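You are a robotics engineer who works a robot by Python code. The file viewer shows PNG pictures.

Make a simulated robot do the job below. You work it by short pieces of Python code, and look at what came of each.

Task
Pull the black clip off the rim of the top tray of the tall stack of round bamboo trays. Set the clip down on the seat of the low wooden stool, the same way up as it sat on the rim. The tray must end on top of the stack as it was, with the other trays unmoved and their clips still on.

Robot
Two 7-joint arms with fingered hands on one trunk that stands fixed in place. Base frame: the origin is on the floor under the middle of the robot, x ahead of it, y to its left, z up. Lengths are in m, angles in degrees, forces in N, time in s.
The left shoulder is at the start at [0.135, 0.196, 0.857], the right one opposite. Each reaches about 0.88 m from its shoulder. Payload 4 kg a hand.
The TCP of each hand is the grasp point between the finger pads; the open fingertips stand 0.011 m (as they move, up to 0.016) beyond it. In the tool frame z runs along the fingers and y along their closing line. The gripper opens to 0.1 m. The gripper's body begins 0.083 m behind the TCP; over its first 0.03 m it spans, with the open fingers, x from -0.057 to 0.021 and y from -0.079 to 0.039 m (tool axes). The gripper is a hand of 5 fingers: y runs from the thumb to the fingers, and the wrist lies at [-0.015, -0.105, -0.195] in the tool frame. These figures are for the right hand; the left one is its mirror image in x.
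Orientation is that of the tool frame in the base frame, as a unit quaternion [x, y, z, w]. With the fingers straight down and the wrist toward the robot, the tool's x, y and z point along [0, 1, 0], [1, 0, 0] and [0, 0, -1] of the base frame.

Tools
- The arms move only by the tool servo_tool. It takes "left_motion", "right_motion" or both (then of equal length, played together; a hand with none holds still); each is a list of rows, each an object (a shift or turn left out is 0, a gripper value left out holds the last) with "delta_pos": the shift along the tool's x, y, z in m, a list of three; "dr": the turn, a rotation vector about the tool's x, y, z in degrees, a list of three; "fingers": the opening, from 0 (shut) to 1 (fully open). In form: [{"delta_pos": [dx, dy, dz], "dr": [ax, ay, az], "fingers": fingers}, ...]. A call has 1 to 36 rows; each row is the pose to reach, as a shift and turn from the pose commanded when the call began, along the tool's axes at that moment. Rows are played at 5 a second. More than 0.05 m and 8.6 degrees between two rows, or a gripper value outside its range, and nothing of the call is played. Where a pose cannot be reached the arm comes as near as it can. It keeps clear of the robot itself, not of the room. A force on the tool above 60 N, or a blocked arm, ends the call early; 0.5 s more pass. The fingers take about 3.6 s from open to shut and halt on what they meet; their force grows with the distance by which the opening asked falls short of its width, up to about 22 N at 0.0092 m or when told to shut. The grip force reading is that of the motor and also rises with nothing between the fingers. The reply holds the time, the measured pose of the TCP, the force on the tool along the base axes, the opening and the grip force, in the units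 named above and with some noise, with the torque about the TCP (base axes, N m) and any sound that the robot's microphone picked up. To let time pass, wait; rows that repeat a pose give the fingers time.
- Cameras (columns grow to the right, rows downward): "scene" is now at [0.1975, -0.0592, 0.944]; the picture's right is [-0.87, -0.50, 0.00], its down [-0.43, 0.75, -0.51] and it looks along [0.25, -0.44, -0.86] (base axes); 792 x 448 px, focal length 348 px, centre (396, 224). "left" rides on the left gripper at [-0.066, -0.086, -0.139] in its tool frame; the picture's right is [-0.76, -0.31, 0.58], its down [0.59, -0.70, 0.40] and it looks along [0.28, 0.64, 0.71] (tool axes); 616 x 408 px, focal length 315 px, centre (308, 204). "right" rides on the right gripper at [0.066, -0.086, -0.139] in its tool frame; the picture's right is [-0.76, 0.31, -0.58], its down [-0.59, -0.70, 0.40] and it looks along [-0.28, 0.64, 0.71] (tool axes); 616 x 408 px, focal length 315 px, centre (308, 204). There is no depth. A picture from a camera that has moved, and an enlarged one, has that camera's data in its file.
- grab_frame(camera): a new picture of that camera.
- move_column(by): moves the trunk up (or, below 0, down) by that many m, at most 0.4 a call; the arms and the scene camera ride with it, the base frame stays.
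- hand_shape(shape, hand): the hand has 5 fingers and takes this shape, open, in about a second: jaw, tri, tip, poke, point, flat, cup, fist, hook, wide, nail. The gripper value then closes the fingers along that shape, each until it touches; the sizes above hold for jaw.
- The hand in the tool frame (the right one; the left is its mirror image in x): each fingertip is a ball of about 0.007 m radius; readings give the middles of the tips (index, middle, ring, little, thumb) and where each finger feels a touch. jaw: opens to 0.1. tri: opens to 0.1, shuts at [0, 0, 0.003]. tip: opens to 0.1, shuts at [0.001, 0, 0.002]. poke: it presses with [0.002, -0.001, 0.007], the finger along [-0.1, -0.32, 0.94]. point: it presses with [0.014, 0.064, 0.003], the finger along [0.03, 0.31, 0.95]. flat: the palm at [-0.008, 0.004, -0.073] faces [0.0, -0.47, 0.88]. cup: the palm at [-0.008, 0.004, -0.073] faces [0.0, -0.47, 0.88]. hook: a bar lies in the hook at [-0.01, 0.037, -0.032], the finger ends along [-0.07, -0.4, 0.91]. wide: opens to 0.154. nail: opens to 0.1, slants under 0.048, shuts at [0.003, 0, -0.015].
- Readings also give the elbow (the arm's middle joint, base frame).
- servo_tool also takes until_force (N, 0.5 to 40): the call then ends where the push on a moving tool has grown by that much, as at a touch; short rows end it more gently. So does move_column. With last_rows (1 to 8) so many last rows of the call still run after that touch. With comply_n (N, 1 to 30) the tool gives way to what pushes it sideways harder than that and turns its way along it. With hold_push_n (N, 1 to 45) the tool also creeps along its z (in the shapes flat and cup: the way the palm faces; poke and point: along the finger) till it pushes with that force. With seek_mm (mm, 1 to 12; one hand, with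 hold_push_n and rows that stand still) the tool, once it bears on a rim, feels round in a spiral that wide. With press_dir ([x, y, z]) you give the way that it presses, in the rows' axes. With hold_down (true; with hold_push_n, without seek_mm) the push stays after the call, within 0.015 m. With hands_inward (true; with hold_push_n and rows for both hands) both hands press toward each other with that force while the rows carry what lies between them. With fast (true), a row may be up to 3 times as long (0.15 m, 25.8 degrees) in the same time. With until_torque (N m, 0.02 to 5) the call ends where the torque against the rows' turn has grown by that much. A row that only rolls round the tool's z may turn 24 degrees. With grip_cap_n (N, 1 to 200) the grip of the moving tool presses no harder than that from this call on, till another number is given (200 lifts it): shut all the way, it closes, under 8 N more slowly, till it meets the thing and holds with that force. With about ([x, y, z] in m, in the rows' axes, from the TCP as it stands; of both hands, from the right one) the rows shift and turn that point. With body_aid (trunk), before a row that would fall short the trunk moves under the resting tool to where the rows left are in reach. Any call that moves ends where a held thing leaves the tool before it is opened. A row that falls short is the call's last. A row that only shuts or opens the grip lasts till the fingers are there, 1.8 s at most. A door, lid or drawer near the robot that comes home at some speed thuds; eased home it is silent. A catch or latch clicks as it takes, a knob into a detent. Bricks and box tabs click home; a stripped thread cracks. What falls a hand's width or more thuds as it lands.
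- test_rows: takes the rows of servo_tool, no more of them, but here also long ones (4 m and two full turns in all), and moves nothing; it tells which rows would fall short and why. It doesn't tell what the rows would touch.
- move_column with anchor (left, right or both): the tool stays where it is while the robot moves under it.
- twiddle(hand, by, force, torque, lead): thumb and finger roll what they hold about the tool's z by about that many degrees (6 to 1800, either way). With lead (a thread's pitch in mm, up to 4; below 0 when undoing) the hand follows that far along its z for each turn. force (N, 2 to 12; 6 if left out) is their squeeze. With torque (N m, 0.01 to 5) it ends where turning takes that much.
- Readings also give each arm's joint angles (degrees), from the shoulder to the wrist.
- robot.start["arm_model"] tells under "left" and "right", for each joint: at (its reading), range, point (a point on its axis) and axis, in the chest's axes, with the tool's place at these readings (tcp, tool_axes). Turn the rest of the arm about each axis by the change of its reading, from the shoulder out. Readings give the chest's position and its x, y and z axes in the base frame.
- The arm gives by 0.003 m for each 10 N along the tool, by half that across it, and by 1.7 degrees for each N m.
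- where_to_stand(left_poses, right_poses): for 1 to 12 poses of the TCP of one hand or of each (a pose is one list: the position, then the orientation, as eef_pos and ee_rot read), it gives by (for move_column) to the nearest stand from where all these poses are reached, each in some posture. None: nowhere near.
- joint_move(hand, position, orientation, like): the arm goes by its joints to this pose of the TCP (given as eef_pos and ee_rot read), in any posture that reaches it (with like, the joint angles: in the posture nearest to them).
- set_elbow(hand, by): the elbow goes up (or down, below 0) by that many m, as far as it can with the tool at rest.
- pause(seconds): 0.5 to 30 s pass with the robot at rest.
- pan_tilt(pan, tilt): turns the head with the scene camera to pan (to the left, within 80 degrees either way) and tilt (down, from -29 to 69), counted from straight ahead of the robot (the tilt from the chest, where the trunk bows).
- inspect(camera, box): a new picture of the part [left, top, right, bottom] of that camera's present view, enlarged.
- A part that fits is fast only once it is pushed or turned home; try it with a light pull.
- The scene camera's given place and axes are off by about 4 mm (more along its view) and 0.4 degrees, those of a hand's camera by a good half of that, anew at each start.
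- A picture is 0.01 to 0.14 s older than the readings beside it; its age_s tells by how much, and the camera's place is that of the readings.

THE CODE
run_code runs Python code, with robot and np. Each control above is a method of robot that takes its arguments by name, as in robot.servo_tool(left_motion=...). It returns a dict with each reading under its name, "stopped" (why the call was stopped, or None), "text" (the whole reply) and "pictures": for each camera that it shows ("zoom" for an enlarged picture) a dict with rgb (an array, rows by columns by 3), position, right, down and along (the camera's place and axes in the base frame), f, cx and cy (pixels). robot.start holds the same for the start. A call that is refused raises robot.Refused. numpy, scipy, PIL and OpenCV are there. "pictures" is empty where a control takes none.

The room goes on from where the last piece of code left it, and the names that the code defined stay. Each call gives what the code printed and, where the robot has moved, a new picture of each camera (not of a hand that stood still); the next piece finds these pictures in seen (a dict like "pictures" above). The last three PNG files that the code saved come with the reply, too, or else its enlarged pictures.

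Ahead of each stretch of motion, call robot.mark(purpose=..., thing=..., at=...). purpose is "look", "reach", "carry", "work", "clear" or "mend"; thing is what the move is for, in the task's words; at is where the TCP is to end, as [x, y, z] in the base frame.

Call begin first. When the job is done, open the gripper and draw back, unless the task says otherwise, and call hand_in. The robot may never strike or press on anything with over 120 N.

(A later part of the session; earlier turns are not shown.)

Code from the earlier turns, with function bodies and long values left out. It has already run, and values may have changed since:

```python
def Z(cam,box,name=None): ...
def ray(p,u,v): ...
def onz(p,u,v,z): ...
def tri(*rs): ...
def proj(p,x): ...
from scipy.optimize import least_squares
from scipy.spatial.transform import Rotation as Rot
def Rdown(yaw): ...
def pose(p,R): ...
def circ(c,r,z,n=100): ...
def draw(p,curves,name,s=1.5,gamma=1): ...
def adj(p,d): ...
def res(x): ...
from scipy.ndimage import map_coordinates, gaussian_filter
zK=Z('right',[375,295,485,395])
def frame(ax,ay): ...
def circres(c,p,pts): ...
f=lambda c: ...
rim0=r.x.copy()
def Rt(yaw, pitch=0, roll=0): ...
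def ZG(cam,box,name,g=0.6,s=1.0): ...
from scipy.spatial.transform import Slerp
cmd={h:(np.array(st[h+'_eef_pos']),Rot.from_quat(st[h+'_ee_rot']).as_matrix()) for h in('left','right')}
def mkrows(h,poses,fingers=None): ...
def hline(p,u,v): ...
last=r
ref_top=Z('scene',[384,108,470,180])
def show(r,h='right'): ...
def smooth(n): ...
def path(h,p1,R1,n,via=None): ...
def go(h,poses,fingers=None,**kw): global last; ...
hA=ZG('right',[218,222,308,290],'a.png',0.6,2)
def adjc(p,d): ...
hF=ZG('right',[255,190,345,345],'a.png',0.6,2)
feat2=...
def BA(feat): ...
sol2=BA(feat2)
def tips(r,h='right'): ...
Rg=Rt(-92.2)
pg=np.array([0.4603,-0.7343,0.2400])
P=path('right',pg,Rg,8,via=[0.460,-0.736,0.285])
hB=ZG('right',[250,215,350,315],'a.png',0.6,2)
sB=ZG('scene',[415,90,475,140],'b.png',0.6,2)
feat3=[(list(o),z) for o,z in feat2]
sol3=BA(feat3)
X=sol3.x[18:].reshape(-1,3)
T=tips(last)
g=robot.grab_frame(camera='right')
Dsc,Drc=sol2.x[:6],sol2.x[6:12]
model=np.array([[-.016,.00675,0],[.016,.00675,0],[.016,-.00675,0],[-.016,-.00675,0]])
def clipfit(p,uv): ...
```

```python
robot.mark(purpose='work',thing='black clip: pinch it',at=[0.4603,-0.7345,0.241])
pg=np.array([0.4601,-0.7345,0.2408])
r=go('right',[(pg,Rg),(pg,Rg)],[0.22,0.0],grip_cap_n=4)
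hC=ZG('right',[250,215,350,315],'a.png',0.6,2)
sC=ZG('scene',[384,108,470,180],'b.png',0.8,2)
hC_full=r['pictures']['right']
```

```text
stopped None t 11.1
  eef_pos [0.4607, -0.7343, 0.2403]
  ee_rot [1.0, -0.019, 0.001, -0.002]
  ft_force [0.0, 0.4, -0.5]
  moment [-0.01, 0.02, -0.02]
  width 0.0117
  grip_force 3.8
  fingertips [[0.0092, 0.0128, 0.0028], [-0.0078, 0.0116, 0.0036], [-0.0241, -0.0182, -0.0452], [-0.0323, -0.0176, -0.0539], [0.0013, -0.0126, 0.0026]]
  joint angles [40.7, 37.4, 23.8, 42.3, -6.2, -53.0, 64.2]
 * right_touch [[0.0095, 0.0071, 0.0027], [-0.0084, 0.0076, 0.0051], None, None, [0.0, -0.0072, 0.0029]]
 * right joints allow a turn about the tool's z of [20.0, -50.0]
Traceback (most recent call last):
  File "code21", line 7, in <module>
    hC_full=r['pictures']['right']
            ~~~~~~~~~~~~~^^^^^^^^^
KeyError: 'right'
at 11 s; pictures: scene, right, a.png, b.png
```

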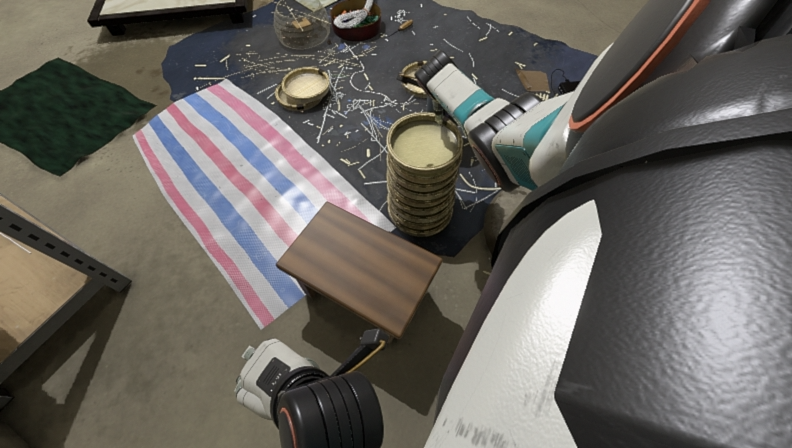

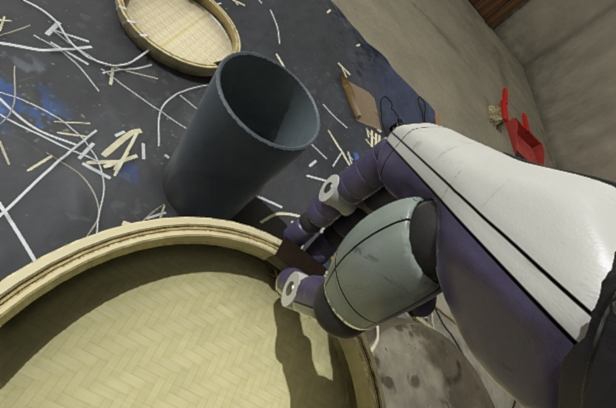

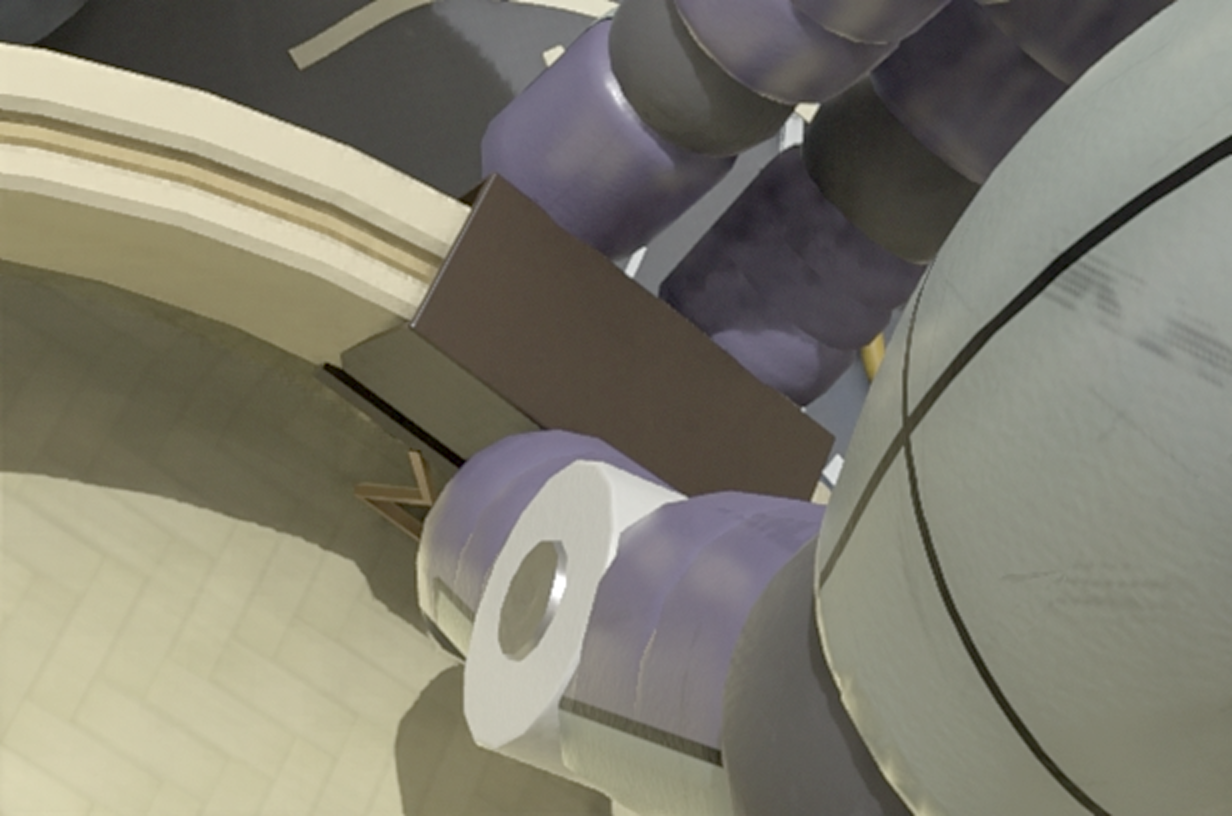

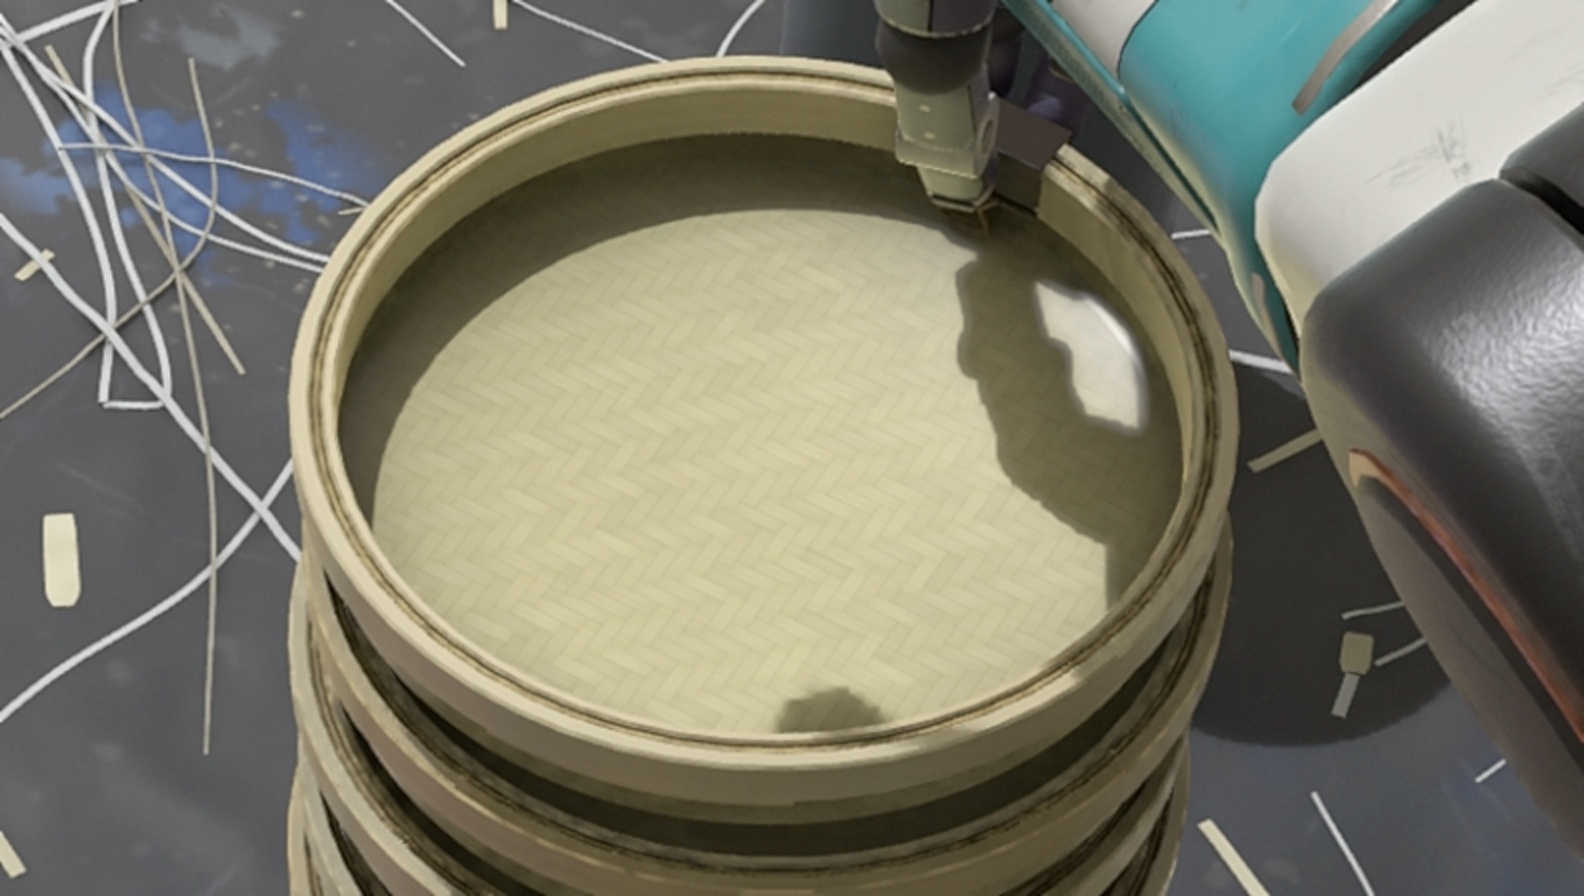

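```python
def rimpts(c,t,dr=0):
    R=frame(c[3],c[4]);return c[:3]+(c[5]+dr)*(np.outer(np.cos(t),R[:,0])+np.outer(np.sin(t),R[:,1]))
def groove(p,c,rng=0.004,skip=()):
    g=gaussian_filter(p['rgb'].astype(float).mean(2),0.7);H,W=g.shape;out=[]
    drs=np.arange(-rng-0.004,rng+0.004,0.0002)
    for a in np.arange(0,360,4):
        if any(lo<=a<=hi for lo,hi in skip): continue
        t=np.radians(a+np.linspace(-1.5,1.5,7))
        uv=np.array([proj(p,rimpts(c,t,d)) for d in drs])
        if uv.min()<2 or uv[...,0].max()>W-3 or uv[...,1].max()>H-3: continue
        pr=map_coordinates(g,[uv[...,1]-.5,uv[...,0]-.5],order=1).mean(1)
        ps=gaussian_filter(pr,4);k=15
        sc=np.minimum(ps[:-2*k],ps[2*k:])-ps[k:-k]
        i=np.argmax(sc)
        if sc[i]>8: out.append(uv[i+k,3])
    return np.array(out)
def fitrim(pics,c0,skip=(),fixr=None,name=None):
    c=np.array(c0,float)
    for it,rng in enumerate((0.007,0.003,0.002)):
        G=[groove(p,c,rng,skip) for p in pics]
        f=lambda x:np.r_[np.concatenate([circres(x,p,g) for p,g in zip(pics,G) if len(g)]),0 if fixr is None else (x[5]-fixr)*1e5]
        r=least_squares(f,c,x_scale=[1,1,1,10,10,1],loss='soft_l1',f_scale=0.7);c=r.x
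    print('rim',c[:3],'tilt',np.degrees(c[3:5]),'r',round(c[5],4),'n',[len(g) for g in G],'med',np.median(abs(r.fun)))
    return c
c_ref=fitrim([adjc(ref_top,Dsc),adjc(hF,Drc),adjc(zK,Drc)],rim0,skip=[(255,282)])
hC_full=robot.grab_frame(camera='right')['pictures']['right']
c_1=fitrim([adjc(sC,Dsc),adjc(hC_full,Drc)],c_ref,skip=[(225,285)],fixr=c_ref[5])
_=fitrim([adjc(ref_top,Dsc)],c_ref,skip=[(255,282)],fixr=c_ref[5])
_=fitrim([adjc(sC,Dsc)],c_ref,skip=[(255,285)],fixr=c_ref[5])
tt=np.linspace(0,2*np.pi,200)
draw(adjc(sC,Dsc),[rimpts(c_ref,tt),rimpts(c_1,tt)],'a.png',2);draw(adjc(hC_full,Drc),[rimpts(c_ref,tt[120:]),rimpts(c_1,tt[120:])],'b.png',2)
draw(adjc(ref_top,Dsc),[rimpts(c_ref,tt)],'c.png',2)
```

```text
rim [ 0.4643 -0.643   0.2367] tilt [-1.5369  0.3254] r 0.0909 n [83, 10, 28] med 0.2794000327726175
rim [ 0.4691 -0.646   0.2358] tilt [-1.5657  0.1392] r 0.0909 n [75, 19] med 0.42049507300302286
rim [ 0.4638 -0.6422  0.2377] tilt [-1.3922  0.3317] r 0.0909 n [83] med 0.014955253026394638
rim [ 0.468  -0.6438  0.2384] tilt [-1.2377  0.2378] r 0.0909 n [82] med 0.04285378439974874
at 11 s; pictures: a.png, b.png, c.png
```

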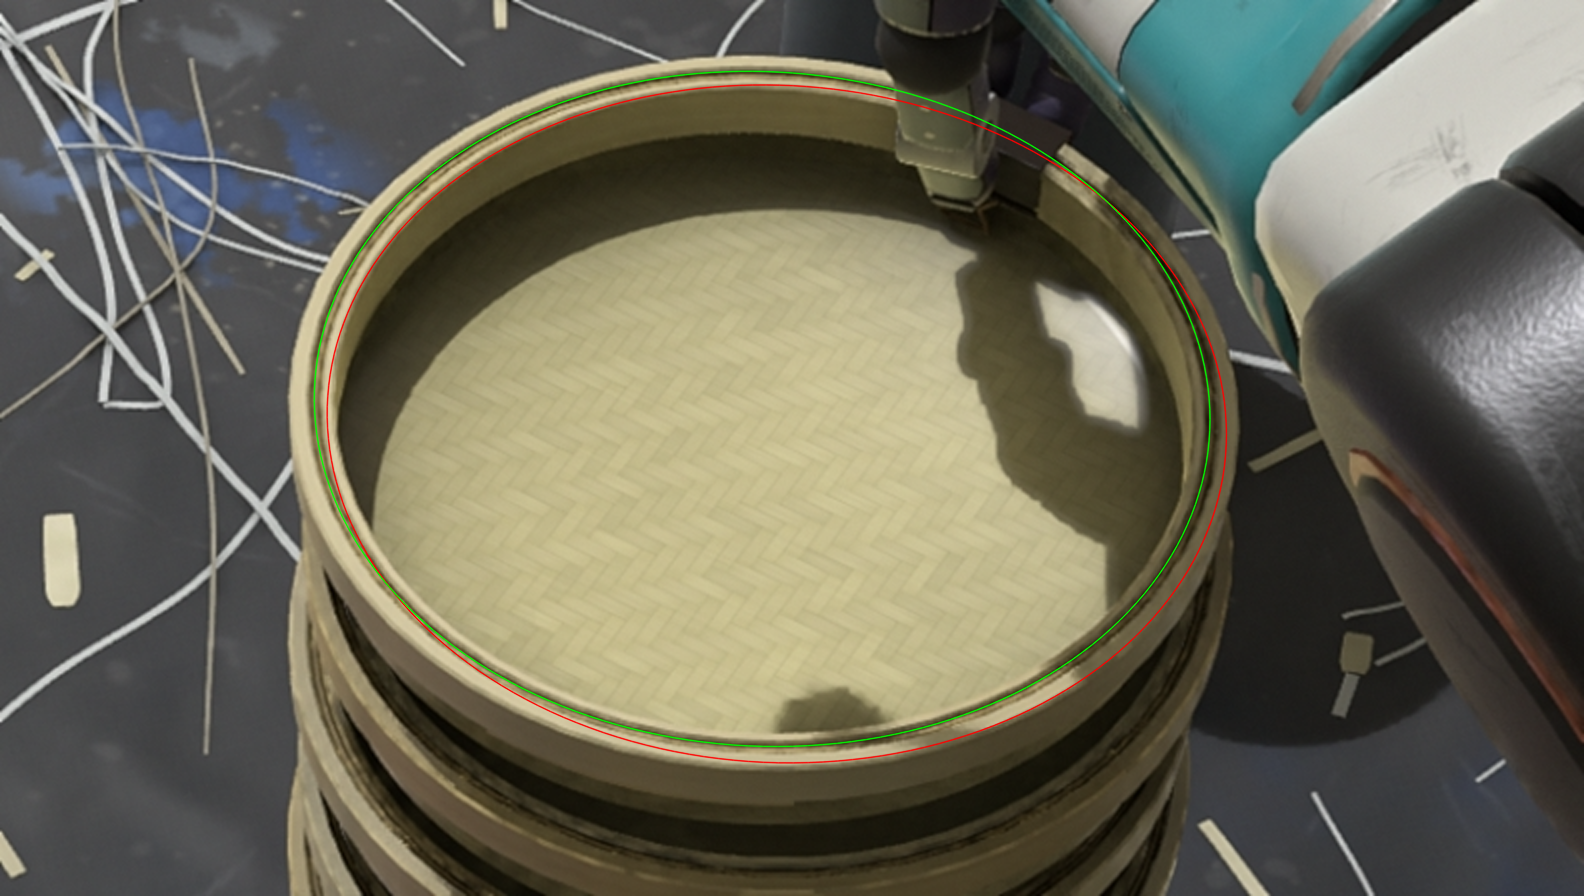

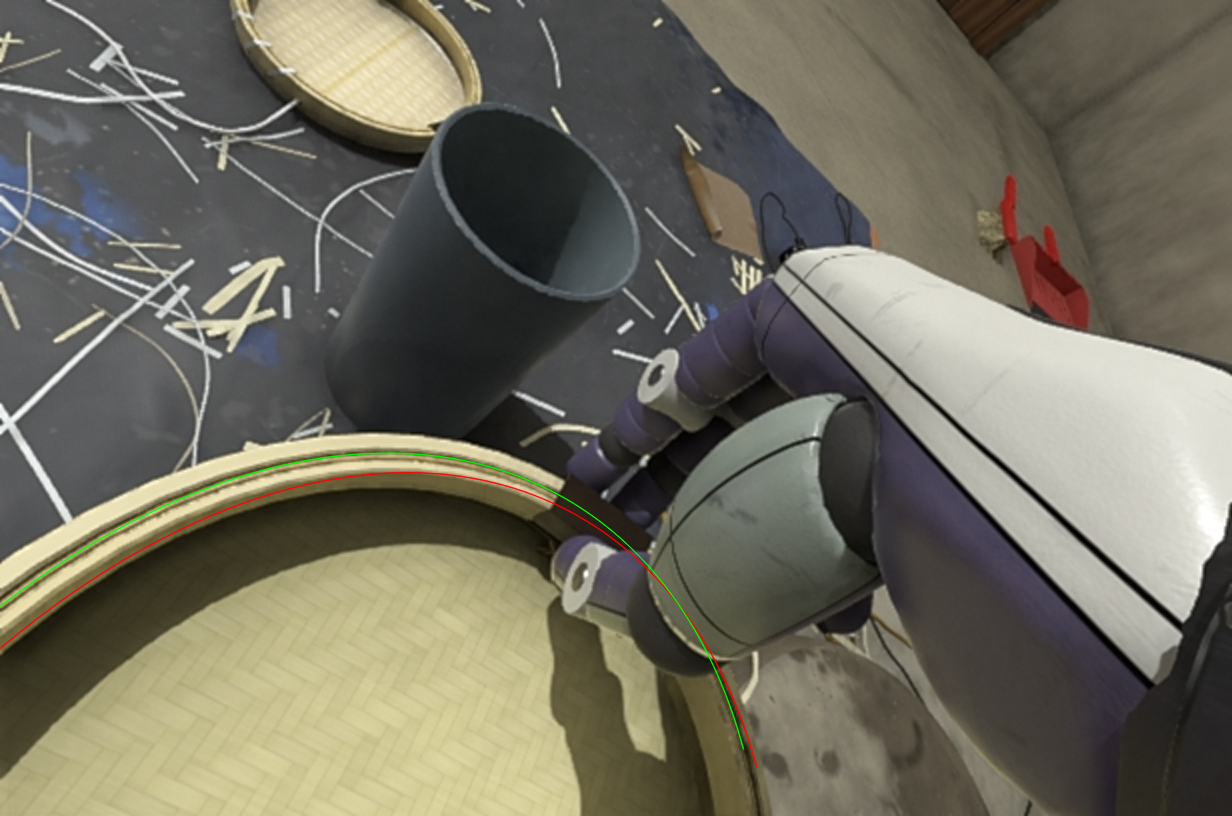

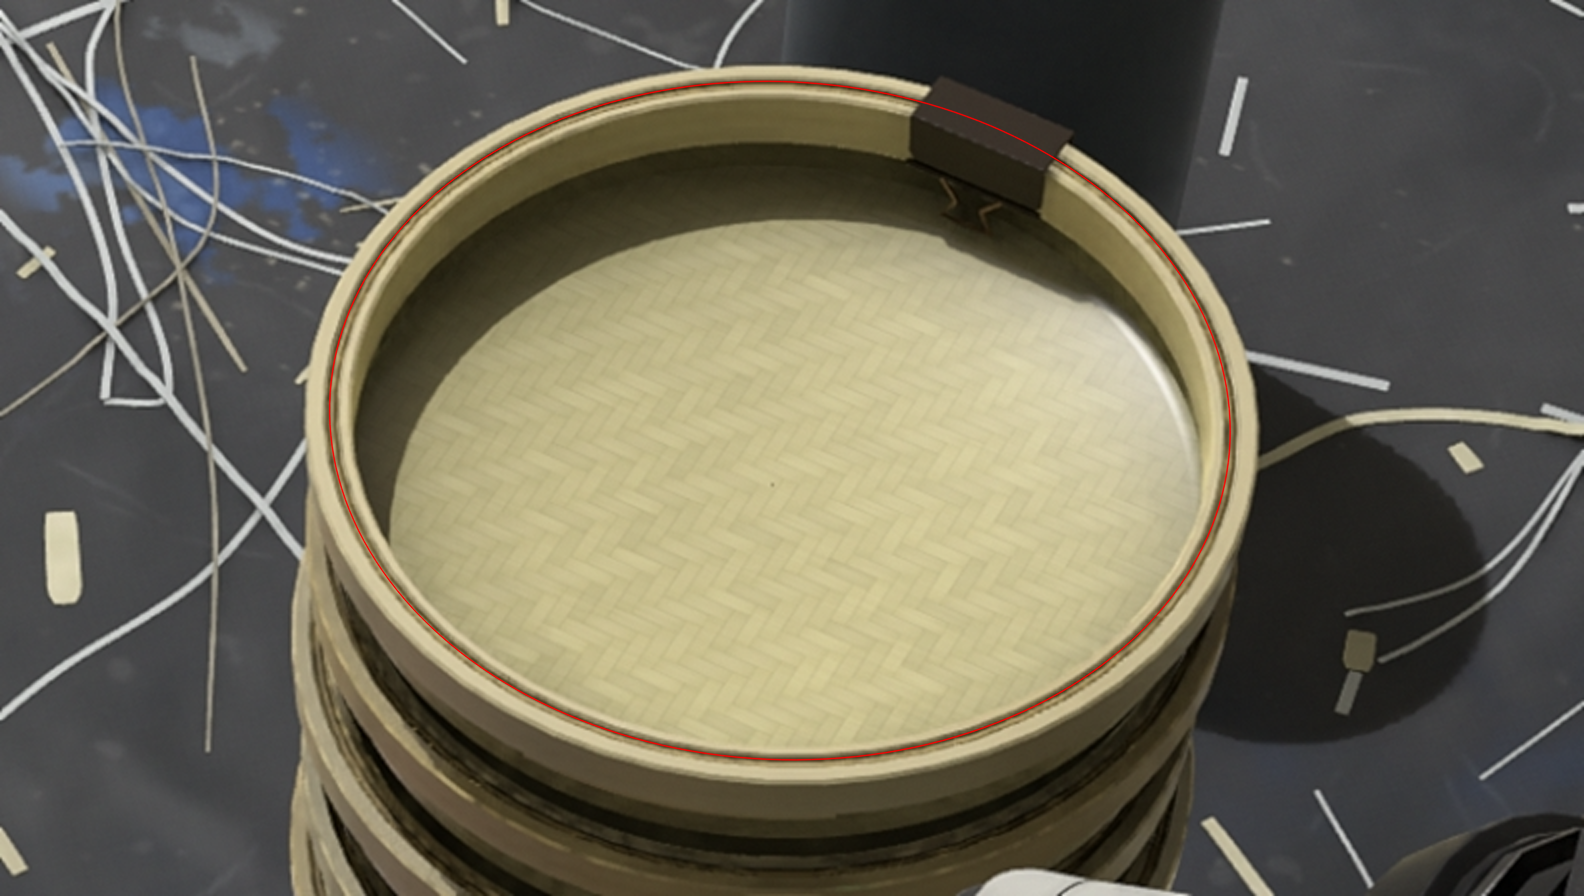

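```python
robot.mark(purpose='work',thing='pull the black clip off the rim',at=[0.460,-0.733,0.247])
Rg2=Rt(-89.6)
p1=pg+[0,0.0015,0]
P=[(pg+[0,0.0007,0],Rt(-90.9)),(p1,Rg2)]+[(p1+[0,0,d],Rg2) for d in (0.001,0.002,0.003,0.004,0.005,0.006)]
r=go('right',P)
hD=ZG('right',[250,215,350,315],'a.png',0.6,2)
sD=ZG('scene',[384,108,470,180],'b.png',0.8,2)
c_refS=fitrim([adjc(ref_top,Dsc)],c_ref,skip=[(255,282)],fixr=c_ref[5])
c_2=fitrim([adjc(sD,Dsc)],c_ref,skip=[(255,285)],fixr=c_ref[5])
```

```text
stopped None t 12.9
  eef_pos [0.4607, -0.7338, 0.2464]
  ee_rot [1.0, 0.001, 0.001, -0.001]
  ft_force [0.3, 0.6, -1.1]
  moment [-0.01, 0.02, -0.04]
  width 0.0124
  grip_force 4.2
  fingertips [[0.0092, 0.0128, 0.0028], [-0.0092, 0.0119, 0.0036], [-0.0229, -0.0191, -0.0503], [-0.0313, -0.0175, -0.0579], [0.0013, -0.0126, 0.0026]]
  joint angles [38.4, 37.3, 24.4, 46.0, -4.3, -53.7, 61.8]
 * right_touch [[0.0087, 0.0083, 0.0042], [-0.009, 0.0063, 0.0046], None, None, [0.0004, -0.007, 0.0027]]
 * right joints allow a turn about the tool's z of [30.0, -50.0]
rim [ 0.4638 -0.6422  0.2377] tilt [-1.3922  0.3317] r 0.0909 n [83] med 0.014955253026394638
rim [ 0.4655 -0.6417  0.2413] tilt [-3.1426 -0.8417] r 0.0909 n [81] med 0.08154716680157995
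at 13 s; pictures: scene, right, a.png, b.png
```

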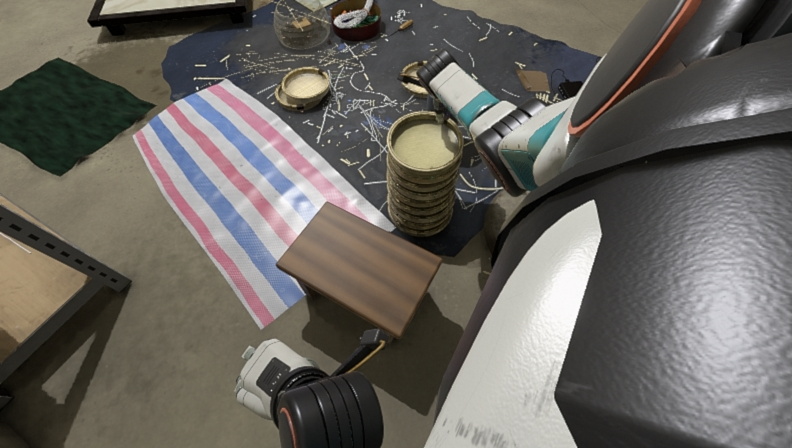

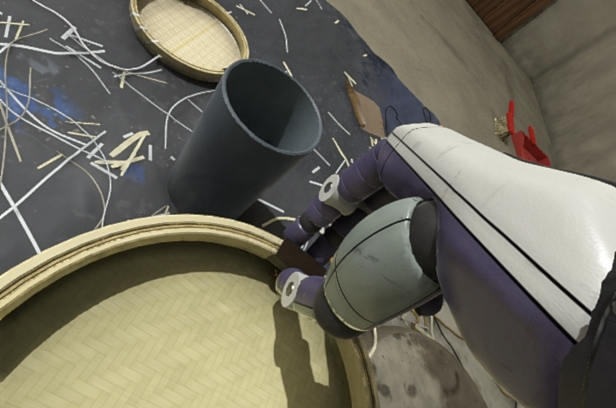

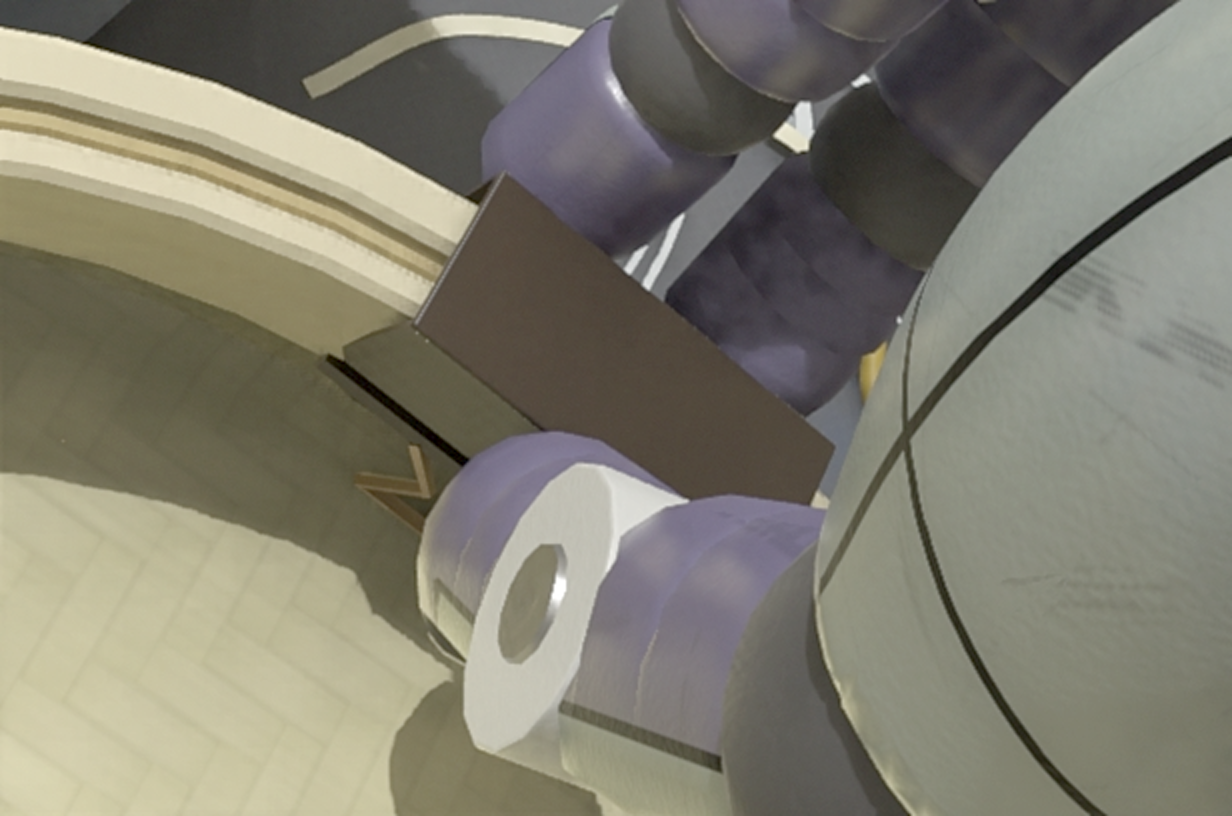

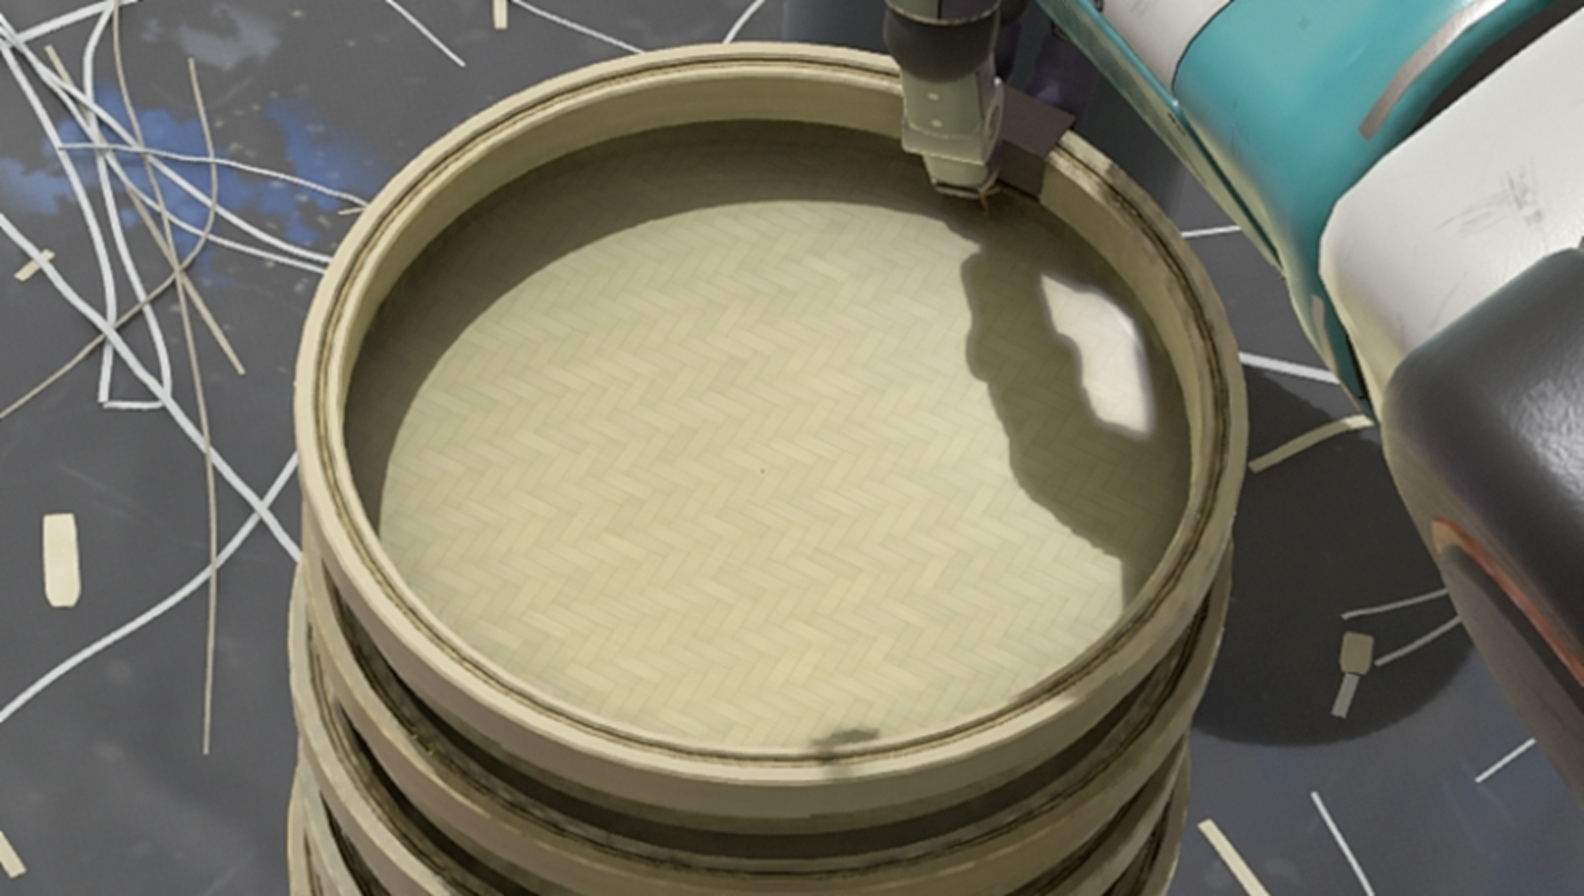

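```python
robot.mark(purpose='mend',thing='top tray: lower it back, it rose with the clip',at=p1.tolist())
Rg3=Rt(-89.0)
P=[(p1+[0,0.0005,d],Rg3) for d in (0.004,0.002,0.0003,0.0003)]
r=go('right',P,[0,0,0,0.3])
sE=Z('scene',[384,108,470,180])
c_3=fitrim([adjc(sE,Dsc)],c_ref,skip=[(255,285)],fixr=c_ref[5])
def az(a): return np.array([np.cos(np.radians(a)),np.sin(np.radians(a)),0])
Cst=np.array([0.40,-0.30,0.205])
Rp=[([0.42,-0.69,0.28],Rt(-45)),([0.373,-0.642,0.2345],Rt(2.6,5)),([0.373,-0.642,0.28],Rt(2.6,5)),(Cst+0.091*az(150),Rt(-27,5)),(Cst+0.091*az(238)+[0,0,.04],Rt(60)),(Cst+0.091*az(238),Rt(60)),(Cst+0.091*az(238)+[0,0,.05],Rt(60)),([0.55,-0.31,0.19],Rt(10))]
L0=cmd['left']
for ly,lp,lr in [(-40,10,0),(-40,10,-10),(-40,10,10),(-60,10,0)]:
    RL=Rt(ly,lp,lr);pl=Cst-0.01*az(238)+[0,0,-0.02]
    Lp=[L0]*4+[(pl+[0,0,.07],RL),(pl,RL),(pl,RL),L0]
    print(ly,lp,lr,RL[:,2],robot.test_rows(right_motion=mkrows('right',Rp),left_motion=mkrows('left',Lp))['text'].split('\n')[:-2])
```

```text
stopped None t 15.2
  eef_pos [0.4596, -0.7318, 0.241]
  ee_rot [1.0, 0.008, 0.001, 0.0]
  ft_force [-0.1, -0.2, 0.4]
  moment [0.0, -0.01, 0.02]
  width 0.0301
  grip_force 0.0
  fingertips [[0.0079, 0.0223, 0.0035], [-0.0095, 0.022, 0.0031], [-0.0233, -0.0159, -0.0411], [-0.0335, -0.0172, -0.0504], [0.0001, -0.0225, 0.0028]]
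  joint angles [38.4, 37.2, 24.1, 45.0, -4.2, -52.3, 61.3]
 * right joints allow a turn about the tool's z of [30.0, -50.0]
rim [ 0.463  -0.6406  0.2383] tilt [-1.2953  0.2765] r 0.0909 n [82] med 0.05626944510431411
-40 10 0 [ 0.133  -0.1116 -0.9848] ['every row is in reach']
-40 10 -10 [ 0.0194 -0.2429 -0.9698] ['every row is in reach']
-40 10 10 [ 0.2426  0.0231 -0.9698] ['every row is in reach']
-60 10 0 [ 0.0868 -0.1504 -0.9848] ['every row is in reach']
at 15 s; pictures: scene, right, 094_zoom.png
```

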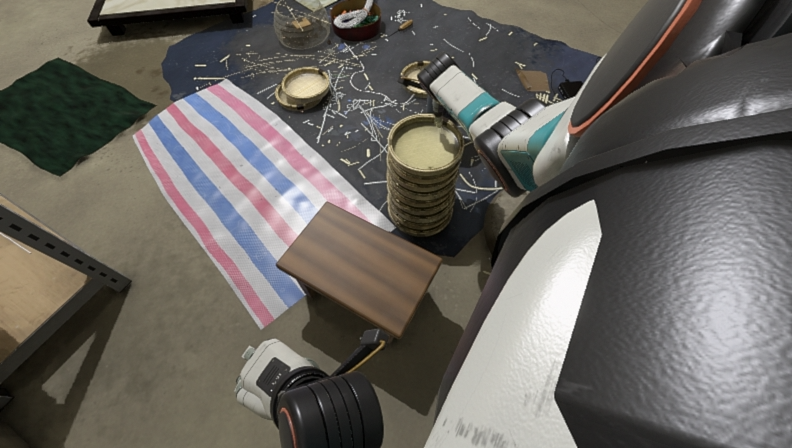

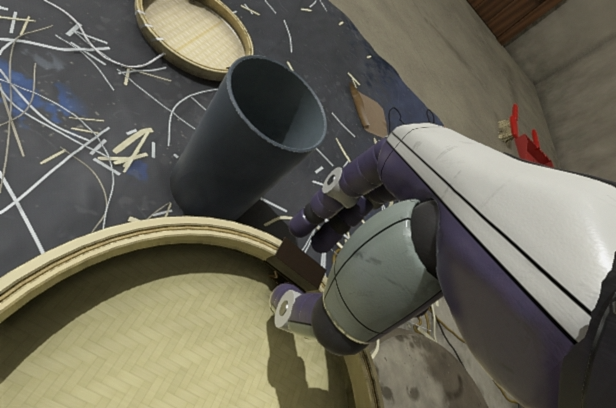

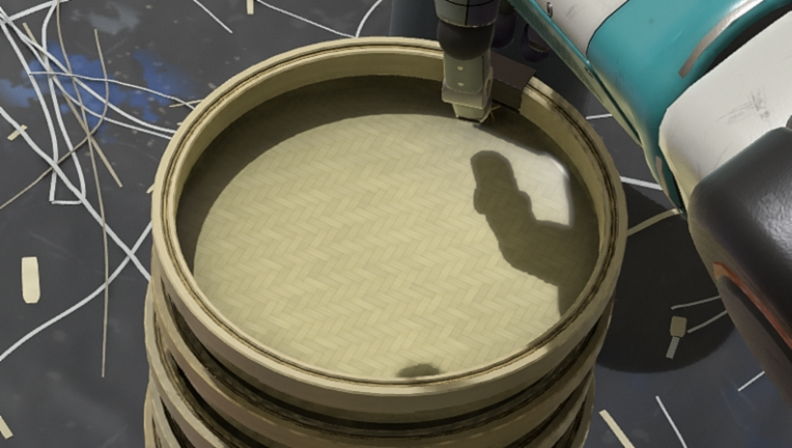

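```python
def bez(h,p1,R1,n,c1,c2,r0=0.0,r1=1.0):
    p0,R0=cmd[h];p1=np.array(p1,float);c1=np.array(c1,float);c2=np.array(c2,float)
    sl=Slerp([0,1],Rot.from_matrix([R0,R1]));out=[]
    for s in np.arange(1,n+1)/n:
        u=0.75*s+0.25*s*s*(3-2*s)
        out.append(((1-u)**3*p0+3*u*(1-u)**2*c1+3*u*u*(1-u)*c2+u**3*p1,sl(float(np.clip((s-r0)/(r1-r0),0,1))).as_matrix()))
    return out
def steps(h,P):
    Q=[cmd[h]]+P
    return max(np.linalg.norm(a[0]-b[0]) for a,b in zip(Q,Q[1:])),max(np.degrees(Rot.from_matrix(a[1].T@b[1]).magnitude()) for a,b in zip(Q,Q[1:]))
def rimclear(P,c,tp):
    out=[]
    for p,R in P:
        T=p+np.array(tp)@R.T;rr=np.linalg.norm(T[:,:2]-c[:2],axis=1)
        d=np.hypot(np.maximum(abs(rr-0.091)-0.007,0),np.maximum(T[:,2]-c[2]-0.002,0))-0.007
        out.append(round(d.min()*1000))
    return out
Cs=np.array([0.4635,-0.6415,0.2378])
pr=np.array([0.3718,-0.6415,0.2345]);Rr=Rt(2.6,5)
p0=cmd['right'][0]
P=[(p0+[0,0,0.006],cmd['right'][1])]
sv=cmd['right'];cmd['right']=P[0]
P+=bez('right',pr+[0,0,0.008],Rr,15,p0+[0,0,0.06],pr+[0,0,0.07],0.1,0.87);cmd['right']=sv
P+=[(pr+[0,0,0.003],Rr),(pr,Rr)]
print(steps('right',P),rimclear(P,Cs,last['right_fingertips']))
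t=robot.test_rows(right_motion=mkrows('right',P));print(t['text'])
if 'every row' in t['text'] and min(rimclear(P,Cs,last['right_fingertips']))>=5:
    robot.mark(purpose='reach',thing='rim of the top tray',at=pr.tolist())
    r=go('right',P,0.3)
    hE=ZG('right',[200,170,400,340],'a.png',0.7,2)
    sF=ZG('scene',[384,108,480,180],'b.png',0.8,2)
```

```text
(np.float64(0.014231260784554231), np.float64(7.939914645540201)) [9, 12, 16, 21, 28, 33, 37, 39, 38, 35, 31, 25, 19, 14, 10, 7, 7, 7]
every row is in reach
right fingertips at the last pose, as now bent (base frame): [[0.394, -0.633, 0.232], [0.395, -0.65, 0.232], [0.352, -0.666, 0.274], [0.352, -0.676, 0.283], [0.349, -0.643, 0.229]]
stopped None t 19.1
  eef_pos [0.3729, -0.6436, 0.2339]
  ee_rot [0.689, 0.723, 0.033, 0.03]
  ft_force [-0.5, -0.5, 1.0]
  moment [0.03, -0.01, -0.02]
  width 0.0301
  grip_force 0.1
  fingertips [[0.0079, 0.0223, 0.0035], [-0.0095, 0.022, 0.0031], [-0.0233, -0.0159, -0.0411], [-0.033, -0.0161, -0.0487], [0.0001, -0.0225, 0.0028]]
  joint angles [2.2, 43.8, 27.1, 56.7, 104.1, -44.2, -78.6]
 * right joints allow a turn about the tool's z of [20.0, -40.0]
at 19 s; pictures: scene, right, a.png, b.png
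```

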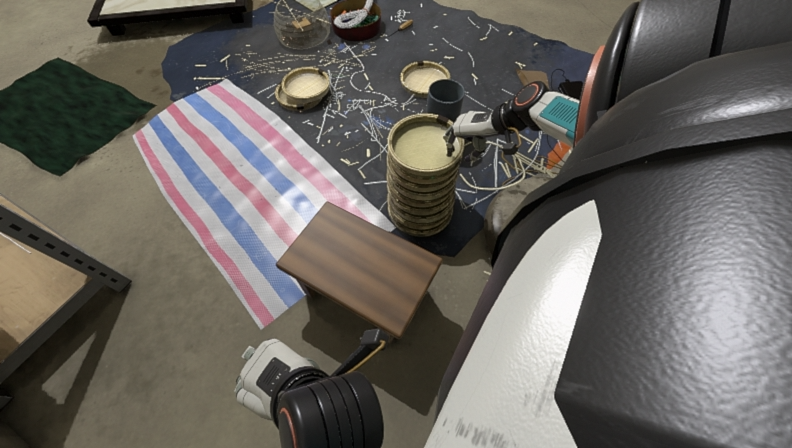

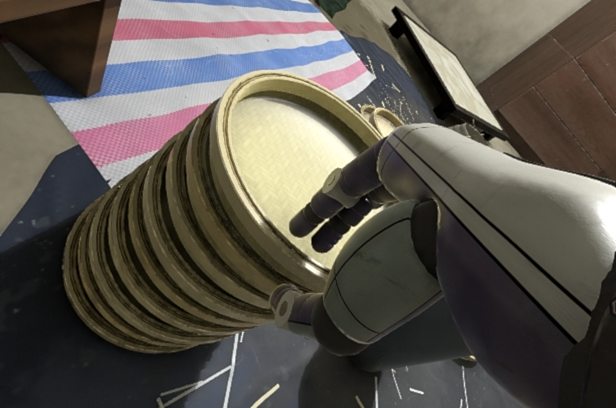

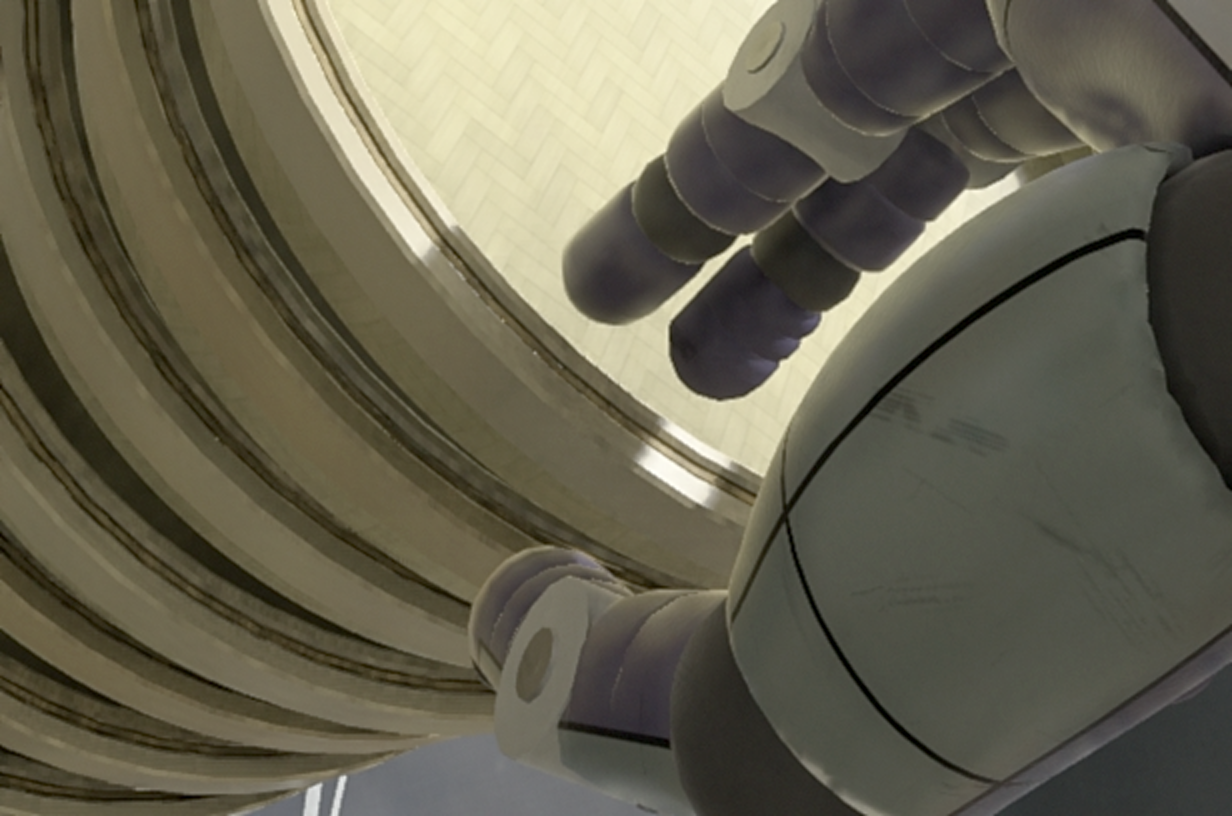

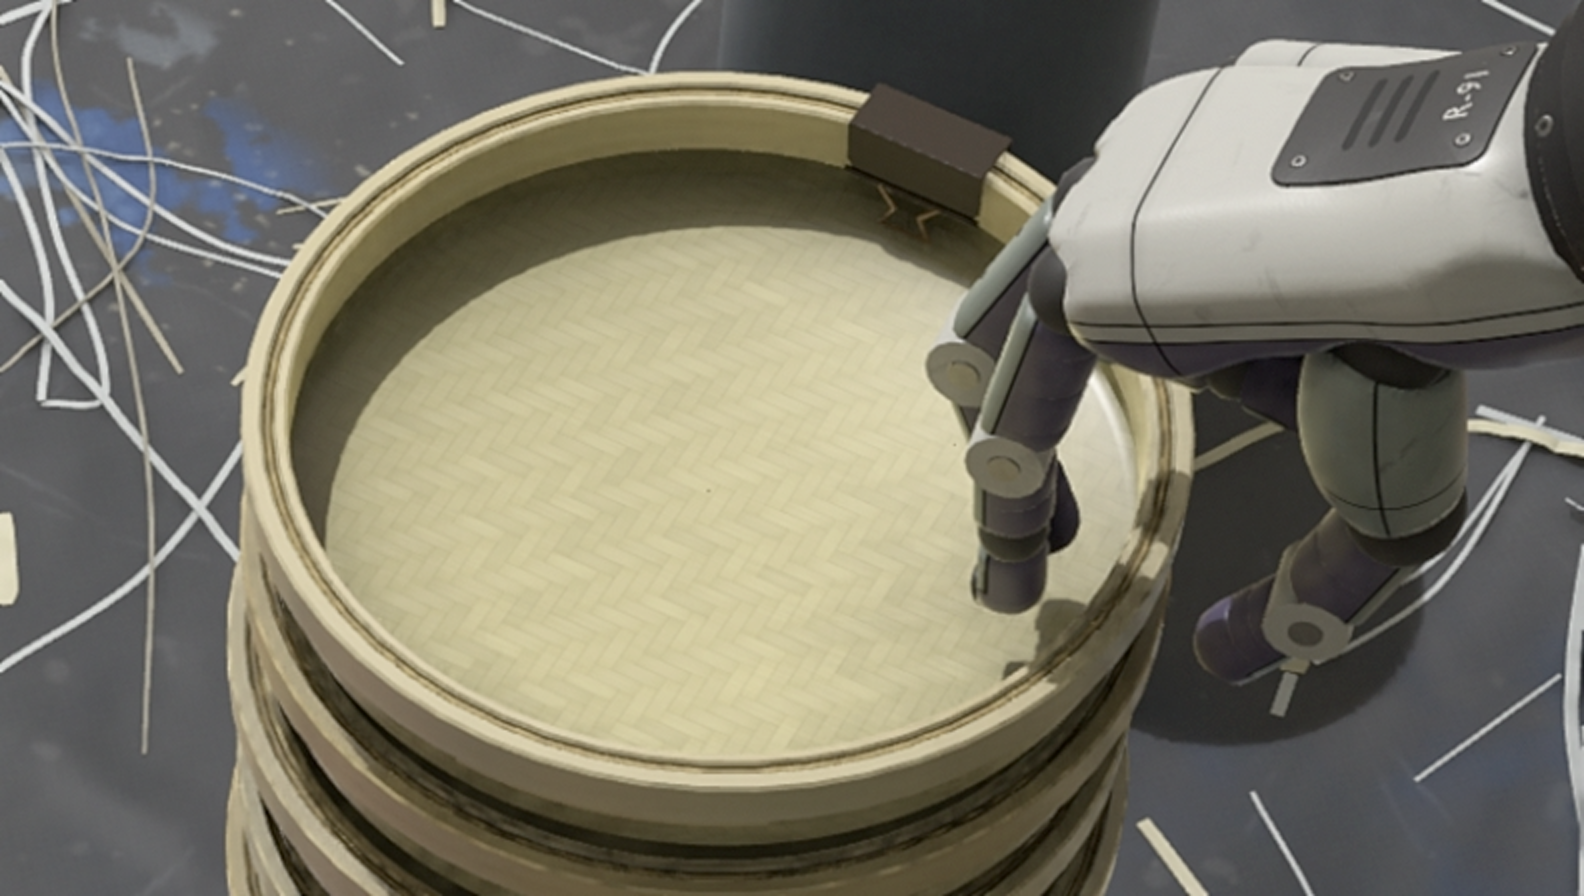

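```python
hG=Z('right',[150,60,450,300])
cS=fitrim([adjc(sF,Dsc)],c_3,skip=[(255,285),(200,250)],fixr=c_ref[5])
cH=fitrim([adjc(hG,Drc)],c_3,skip=[(188,340)],fixr=c_ref[5])
cB=fitrim([adjc(sF,Dsc),adjc(hG,Drc)],c_3,skip=[(188,340)],fixr=c_ref[5])
def meas(r,h='right'): return np.array(r[h+'_eef_pos']),Rot.from_quat(r[h+'_ee_rot']).as_matrix()
pm,Rm=meas(last)
for c in (cS,cH,cB): print((rimpts(c,np.radians([175,181,187]))-pm)@Rm)
draw(adjc(hG,Drc),[rimpts(cS,tt),rimpts(cH,tt),rimpts(cH,tt,0.0055)-[0,0,0.015]],'a.png',2,0.7)
T=tips(last);print(proj(adjc(sF,Dsc),T[[0,1,4]])*2)
print(pm-cmd['right'][0])
```

```text
rim [ 0.4628 -0.6403  0.2387] tilt [-1.3155  0.3954] r 0.0909 n [69] med 0.01640928014361573
rim [ 0.4645 -0.6415  0.2375] tilt [-1.4767  0.4257] r 0.0909 n [51] med 0.13301250517619026
rim [ 0.4632 -0.6413  0.2384] tilt [-1.8516  0.6509] r 0.0909 n [51, 51] med 0.4778625030850279
[[ 0.0113  0.0003 -0.0052]
 [ 0.0018 -0.0004 -0.0055]
 [-0.0077 -0.0002 -0.0057]]
[[ 0.01    0.0018 -0.0039]
 [ 0.0005  0.0011 -0.0043]
 [-0.009   0.0013 -0.0045]]
[[ 0.0103  0.0007 -0.0053]
 [ 0.0008 -0.     -0.0057]
 [-0.0087  0.0002 -0.006 ]]
[[1003.3895  577.0317]
 [1038.3701  517.8118]
 [1225.3242  640.1441]]
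[ 0.0011 -0.0021 -0.0006]
at 19 s; pictures: a.png
```

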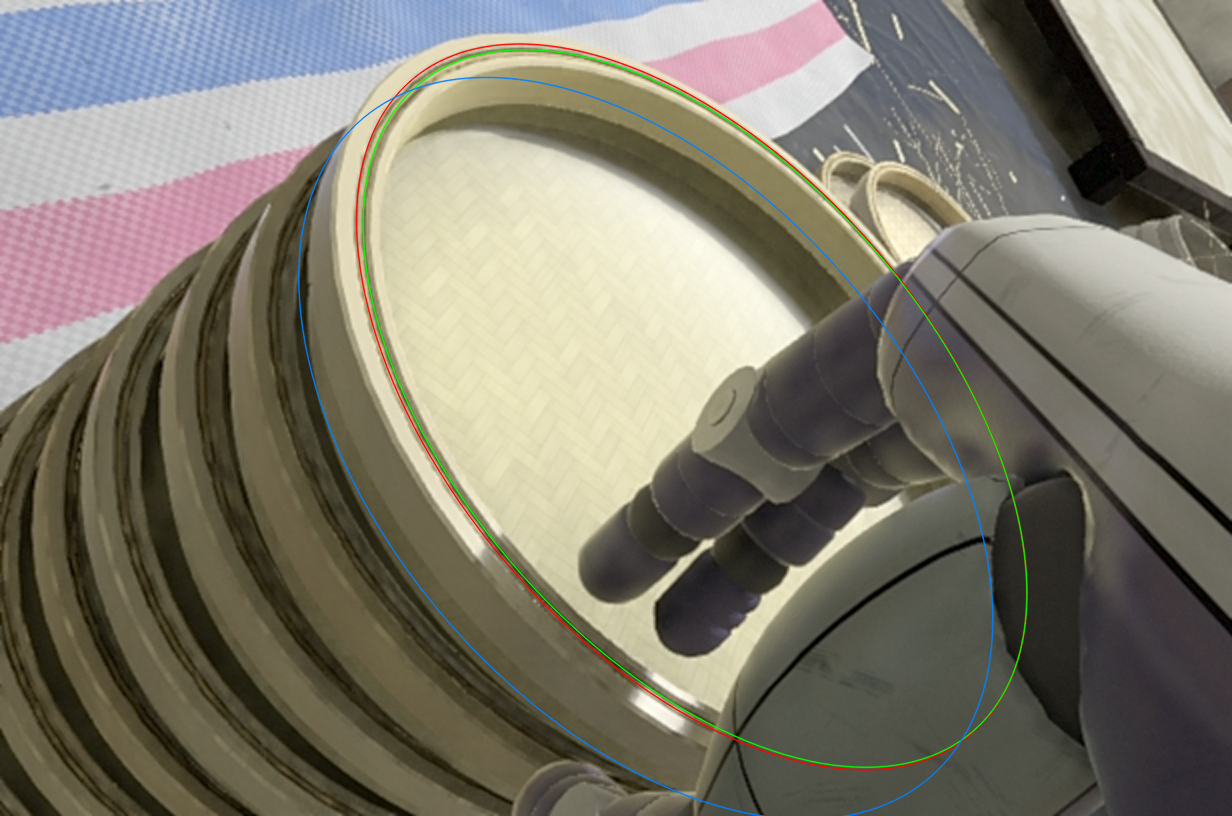

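```python
robot.mark(purpose='work',thing='grip the rim of the top tray',at=[0.373,-0.6415,0.2355])
pr2=pr+[-0.0003,0.002,0.0015]
r=go('right',[(pr2,Rr),(pr2,Rr)],[0.22,0.0],grip_cap_n=18)
hG2=Z('right',[150,60,450,300]);sG=Z('scene',[384,108,480,180])
cS=fitrim([adjc(sG,Dsc)],c_3,skip=[(255,285),(165,250)],fixr=c_ref[5])
cH=fitrim([adjc(hG2,Drc)],c_3,skip=[(165,340)],fixr=c_ref[5])
```

```text
stopped None t 21.2
  eef_pos [0.3731, -0.6411, 0.2367]
  ee_rot [0.689, 0.723, 0.033, 0.03]
  ft_force [0.5, -0.6, -0.3]
  moment [0.03, -0.02, -0.01]
  width 0.0088
  grip_force 14.4
  fingertips [[0.0074, 0.0097, 0.0031], [-0.0088, 0.0085, 0.0046], [-0.0227, -0.0179, -0.0459], [-0.032, -0.018, -0.0552], [0.0004, -0.0104, 0.002]]
  joint angles [1.4, 43.8, 27.2, 57.9, 103.8, -43.8, -77.8]
 * right_touch [[0.0092, 0.0061, 0.0025], [-0.0096, 0.0037, 0.0034], None, None, [0.0005, -0.005, 0.0035]]
 * right joints allow a turn about the tool's z of [20.0, -40.0]
rim [ 0.4617 -0.6406  0.2383] tilt [-1.3206  0.5009] r 0.0909 n [61] med 0.012303786913908286
rim [ 0.4599 -0.6407  0.2378] tilt [-1.5832  0.9508] r 0.0909 n [46] med 0.020529650830567417
at 21 s; pictures: scene, right, 107_zoom.png, 108_zoom.png
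```

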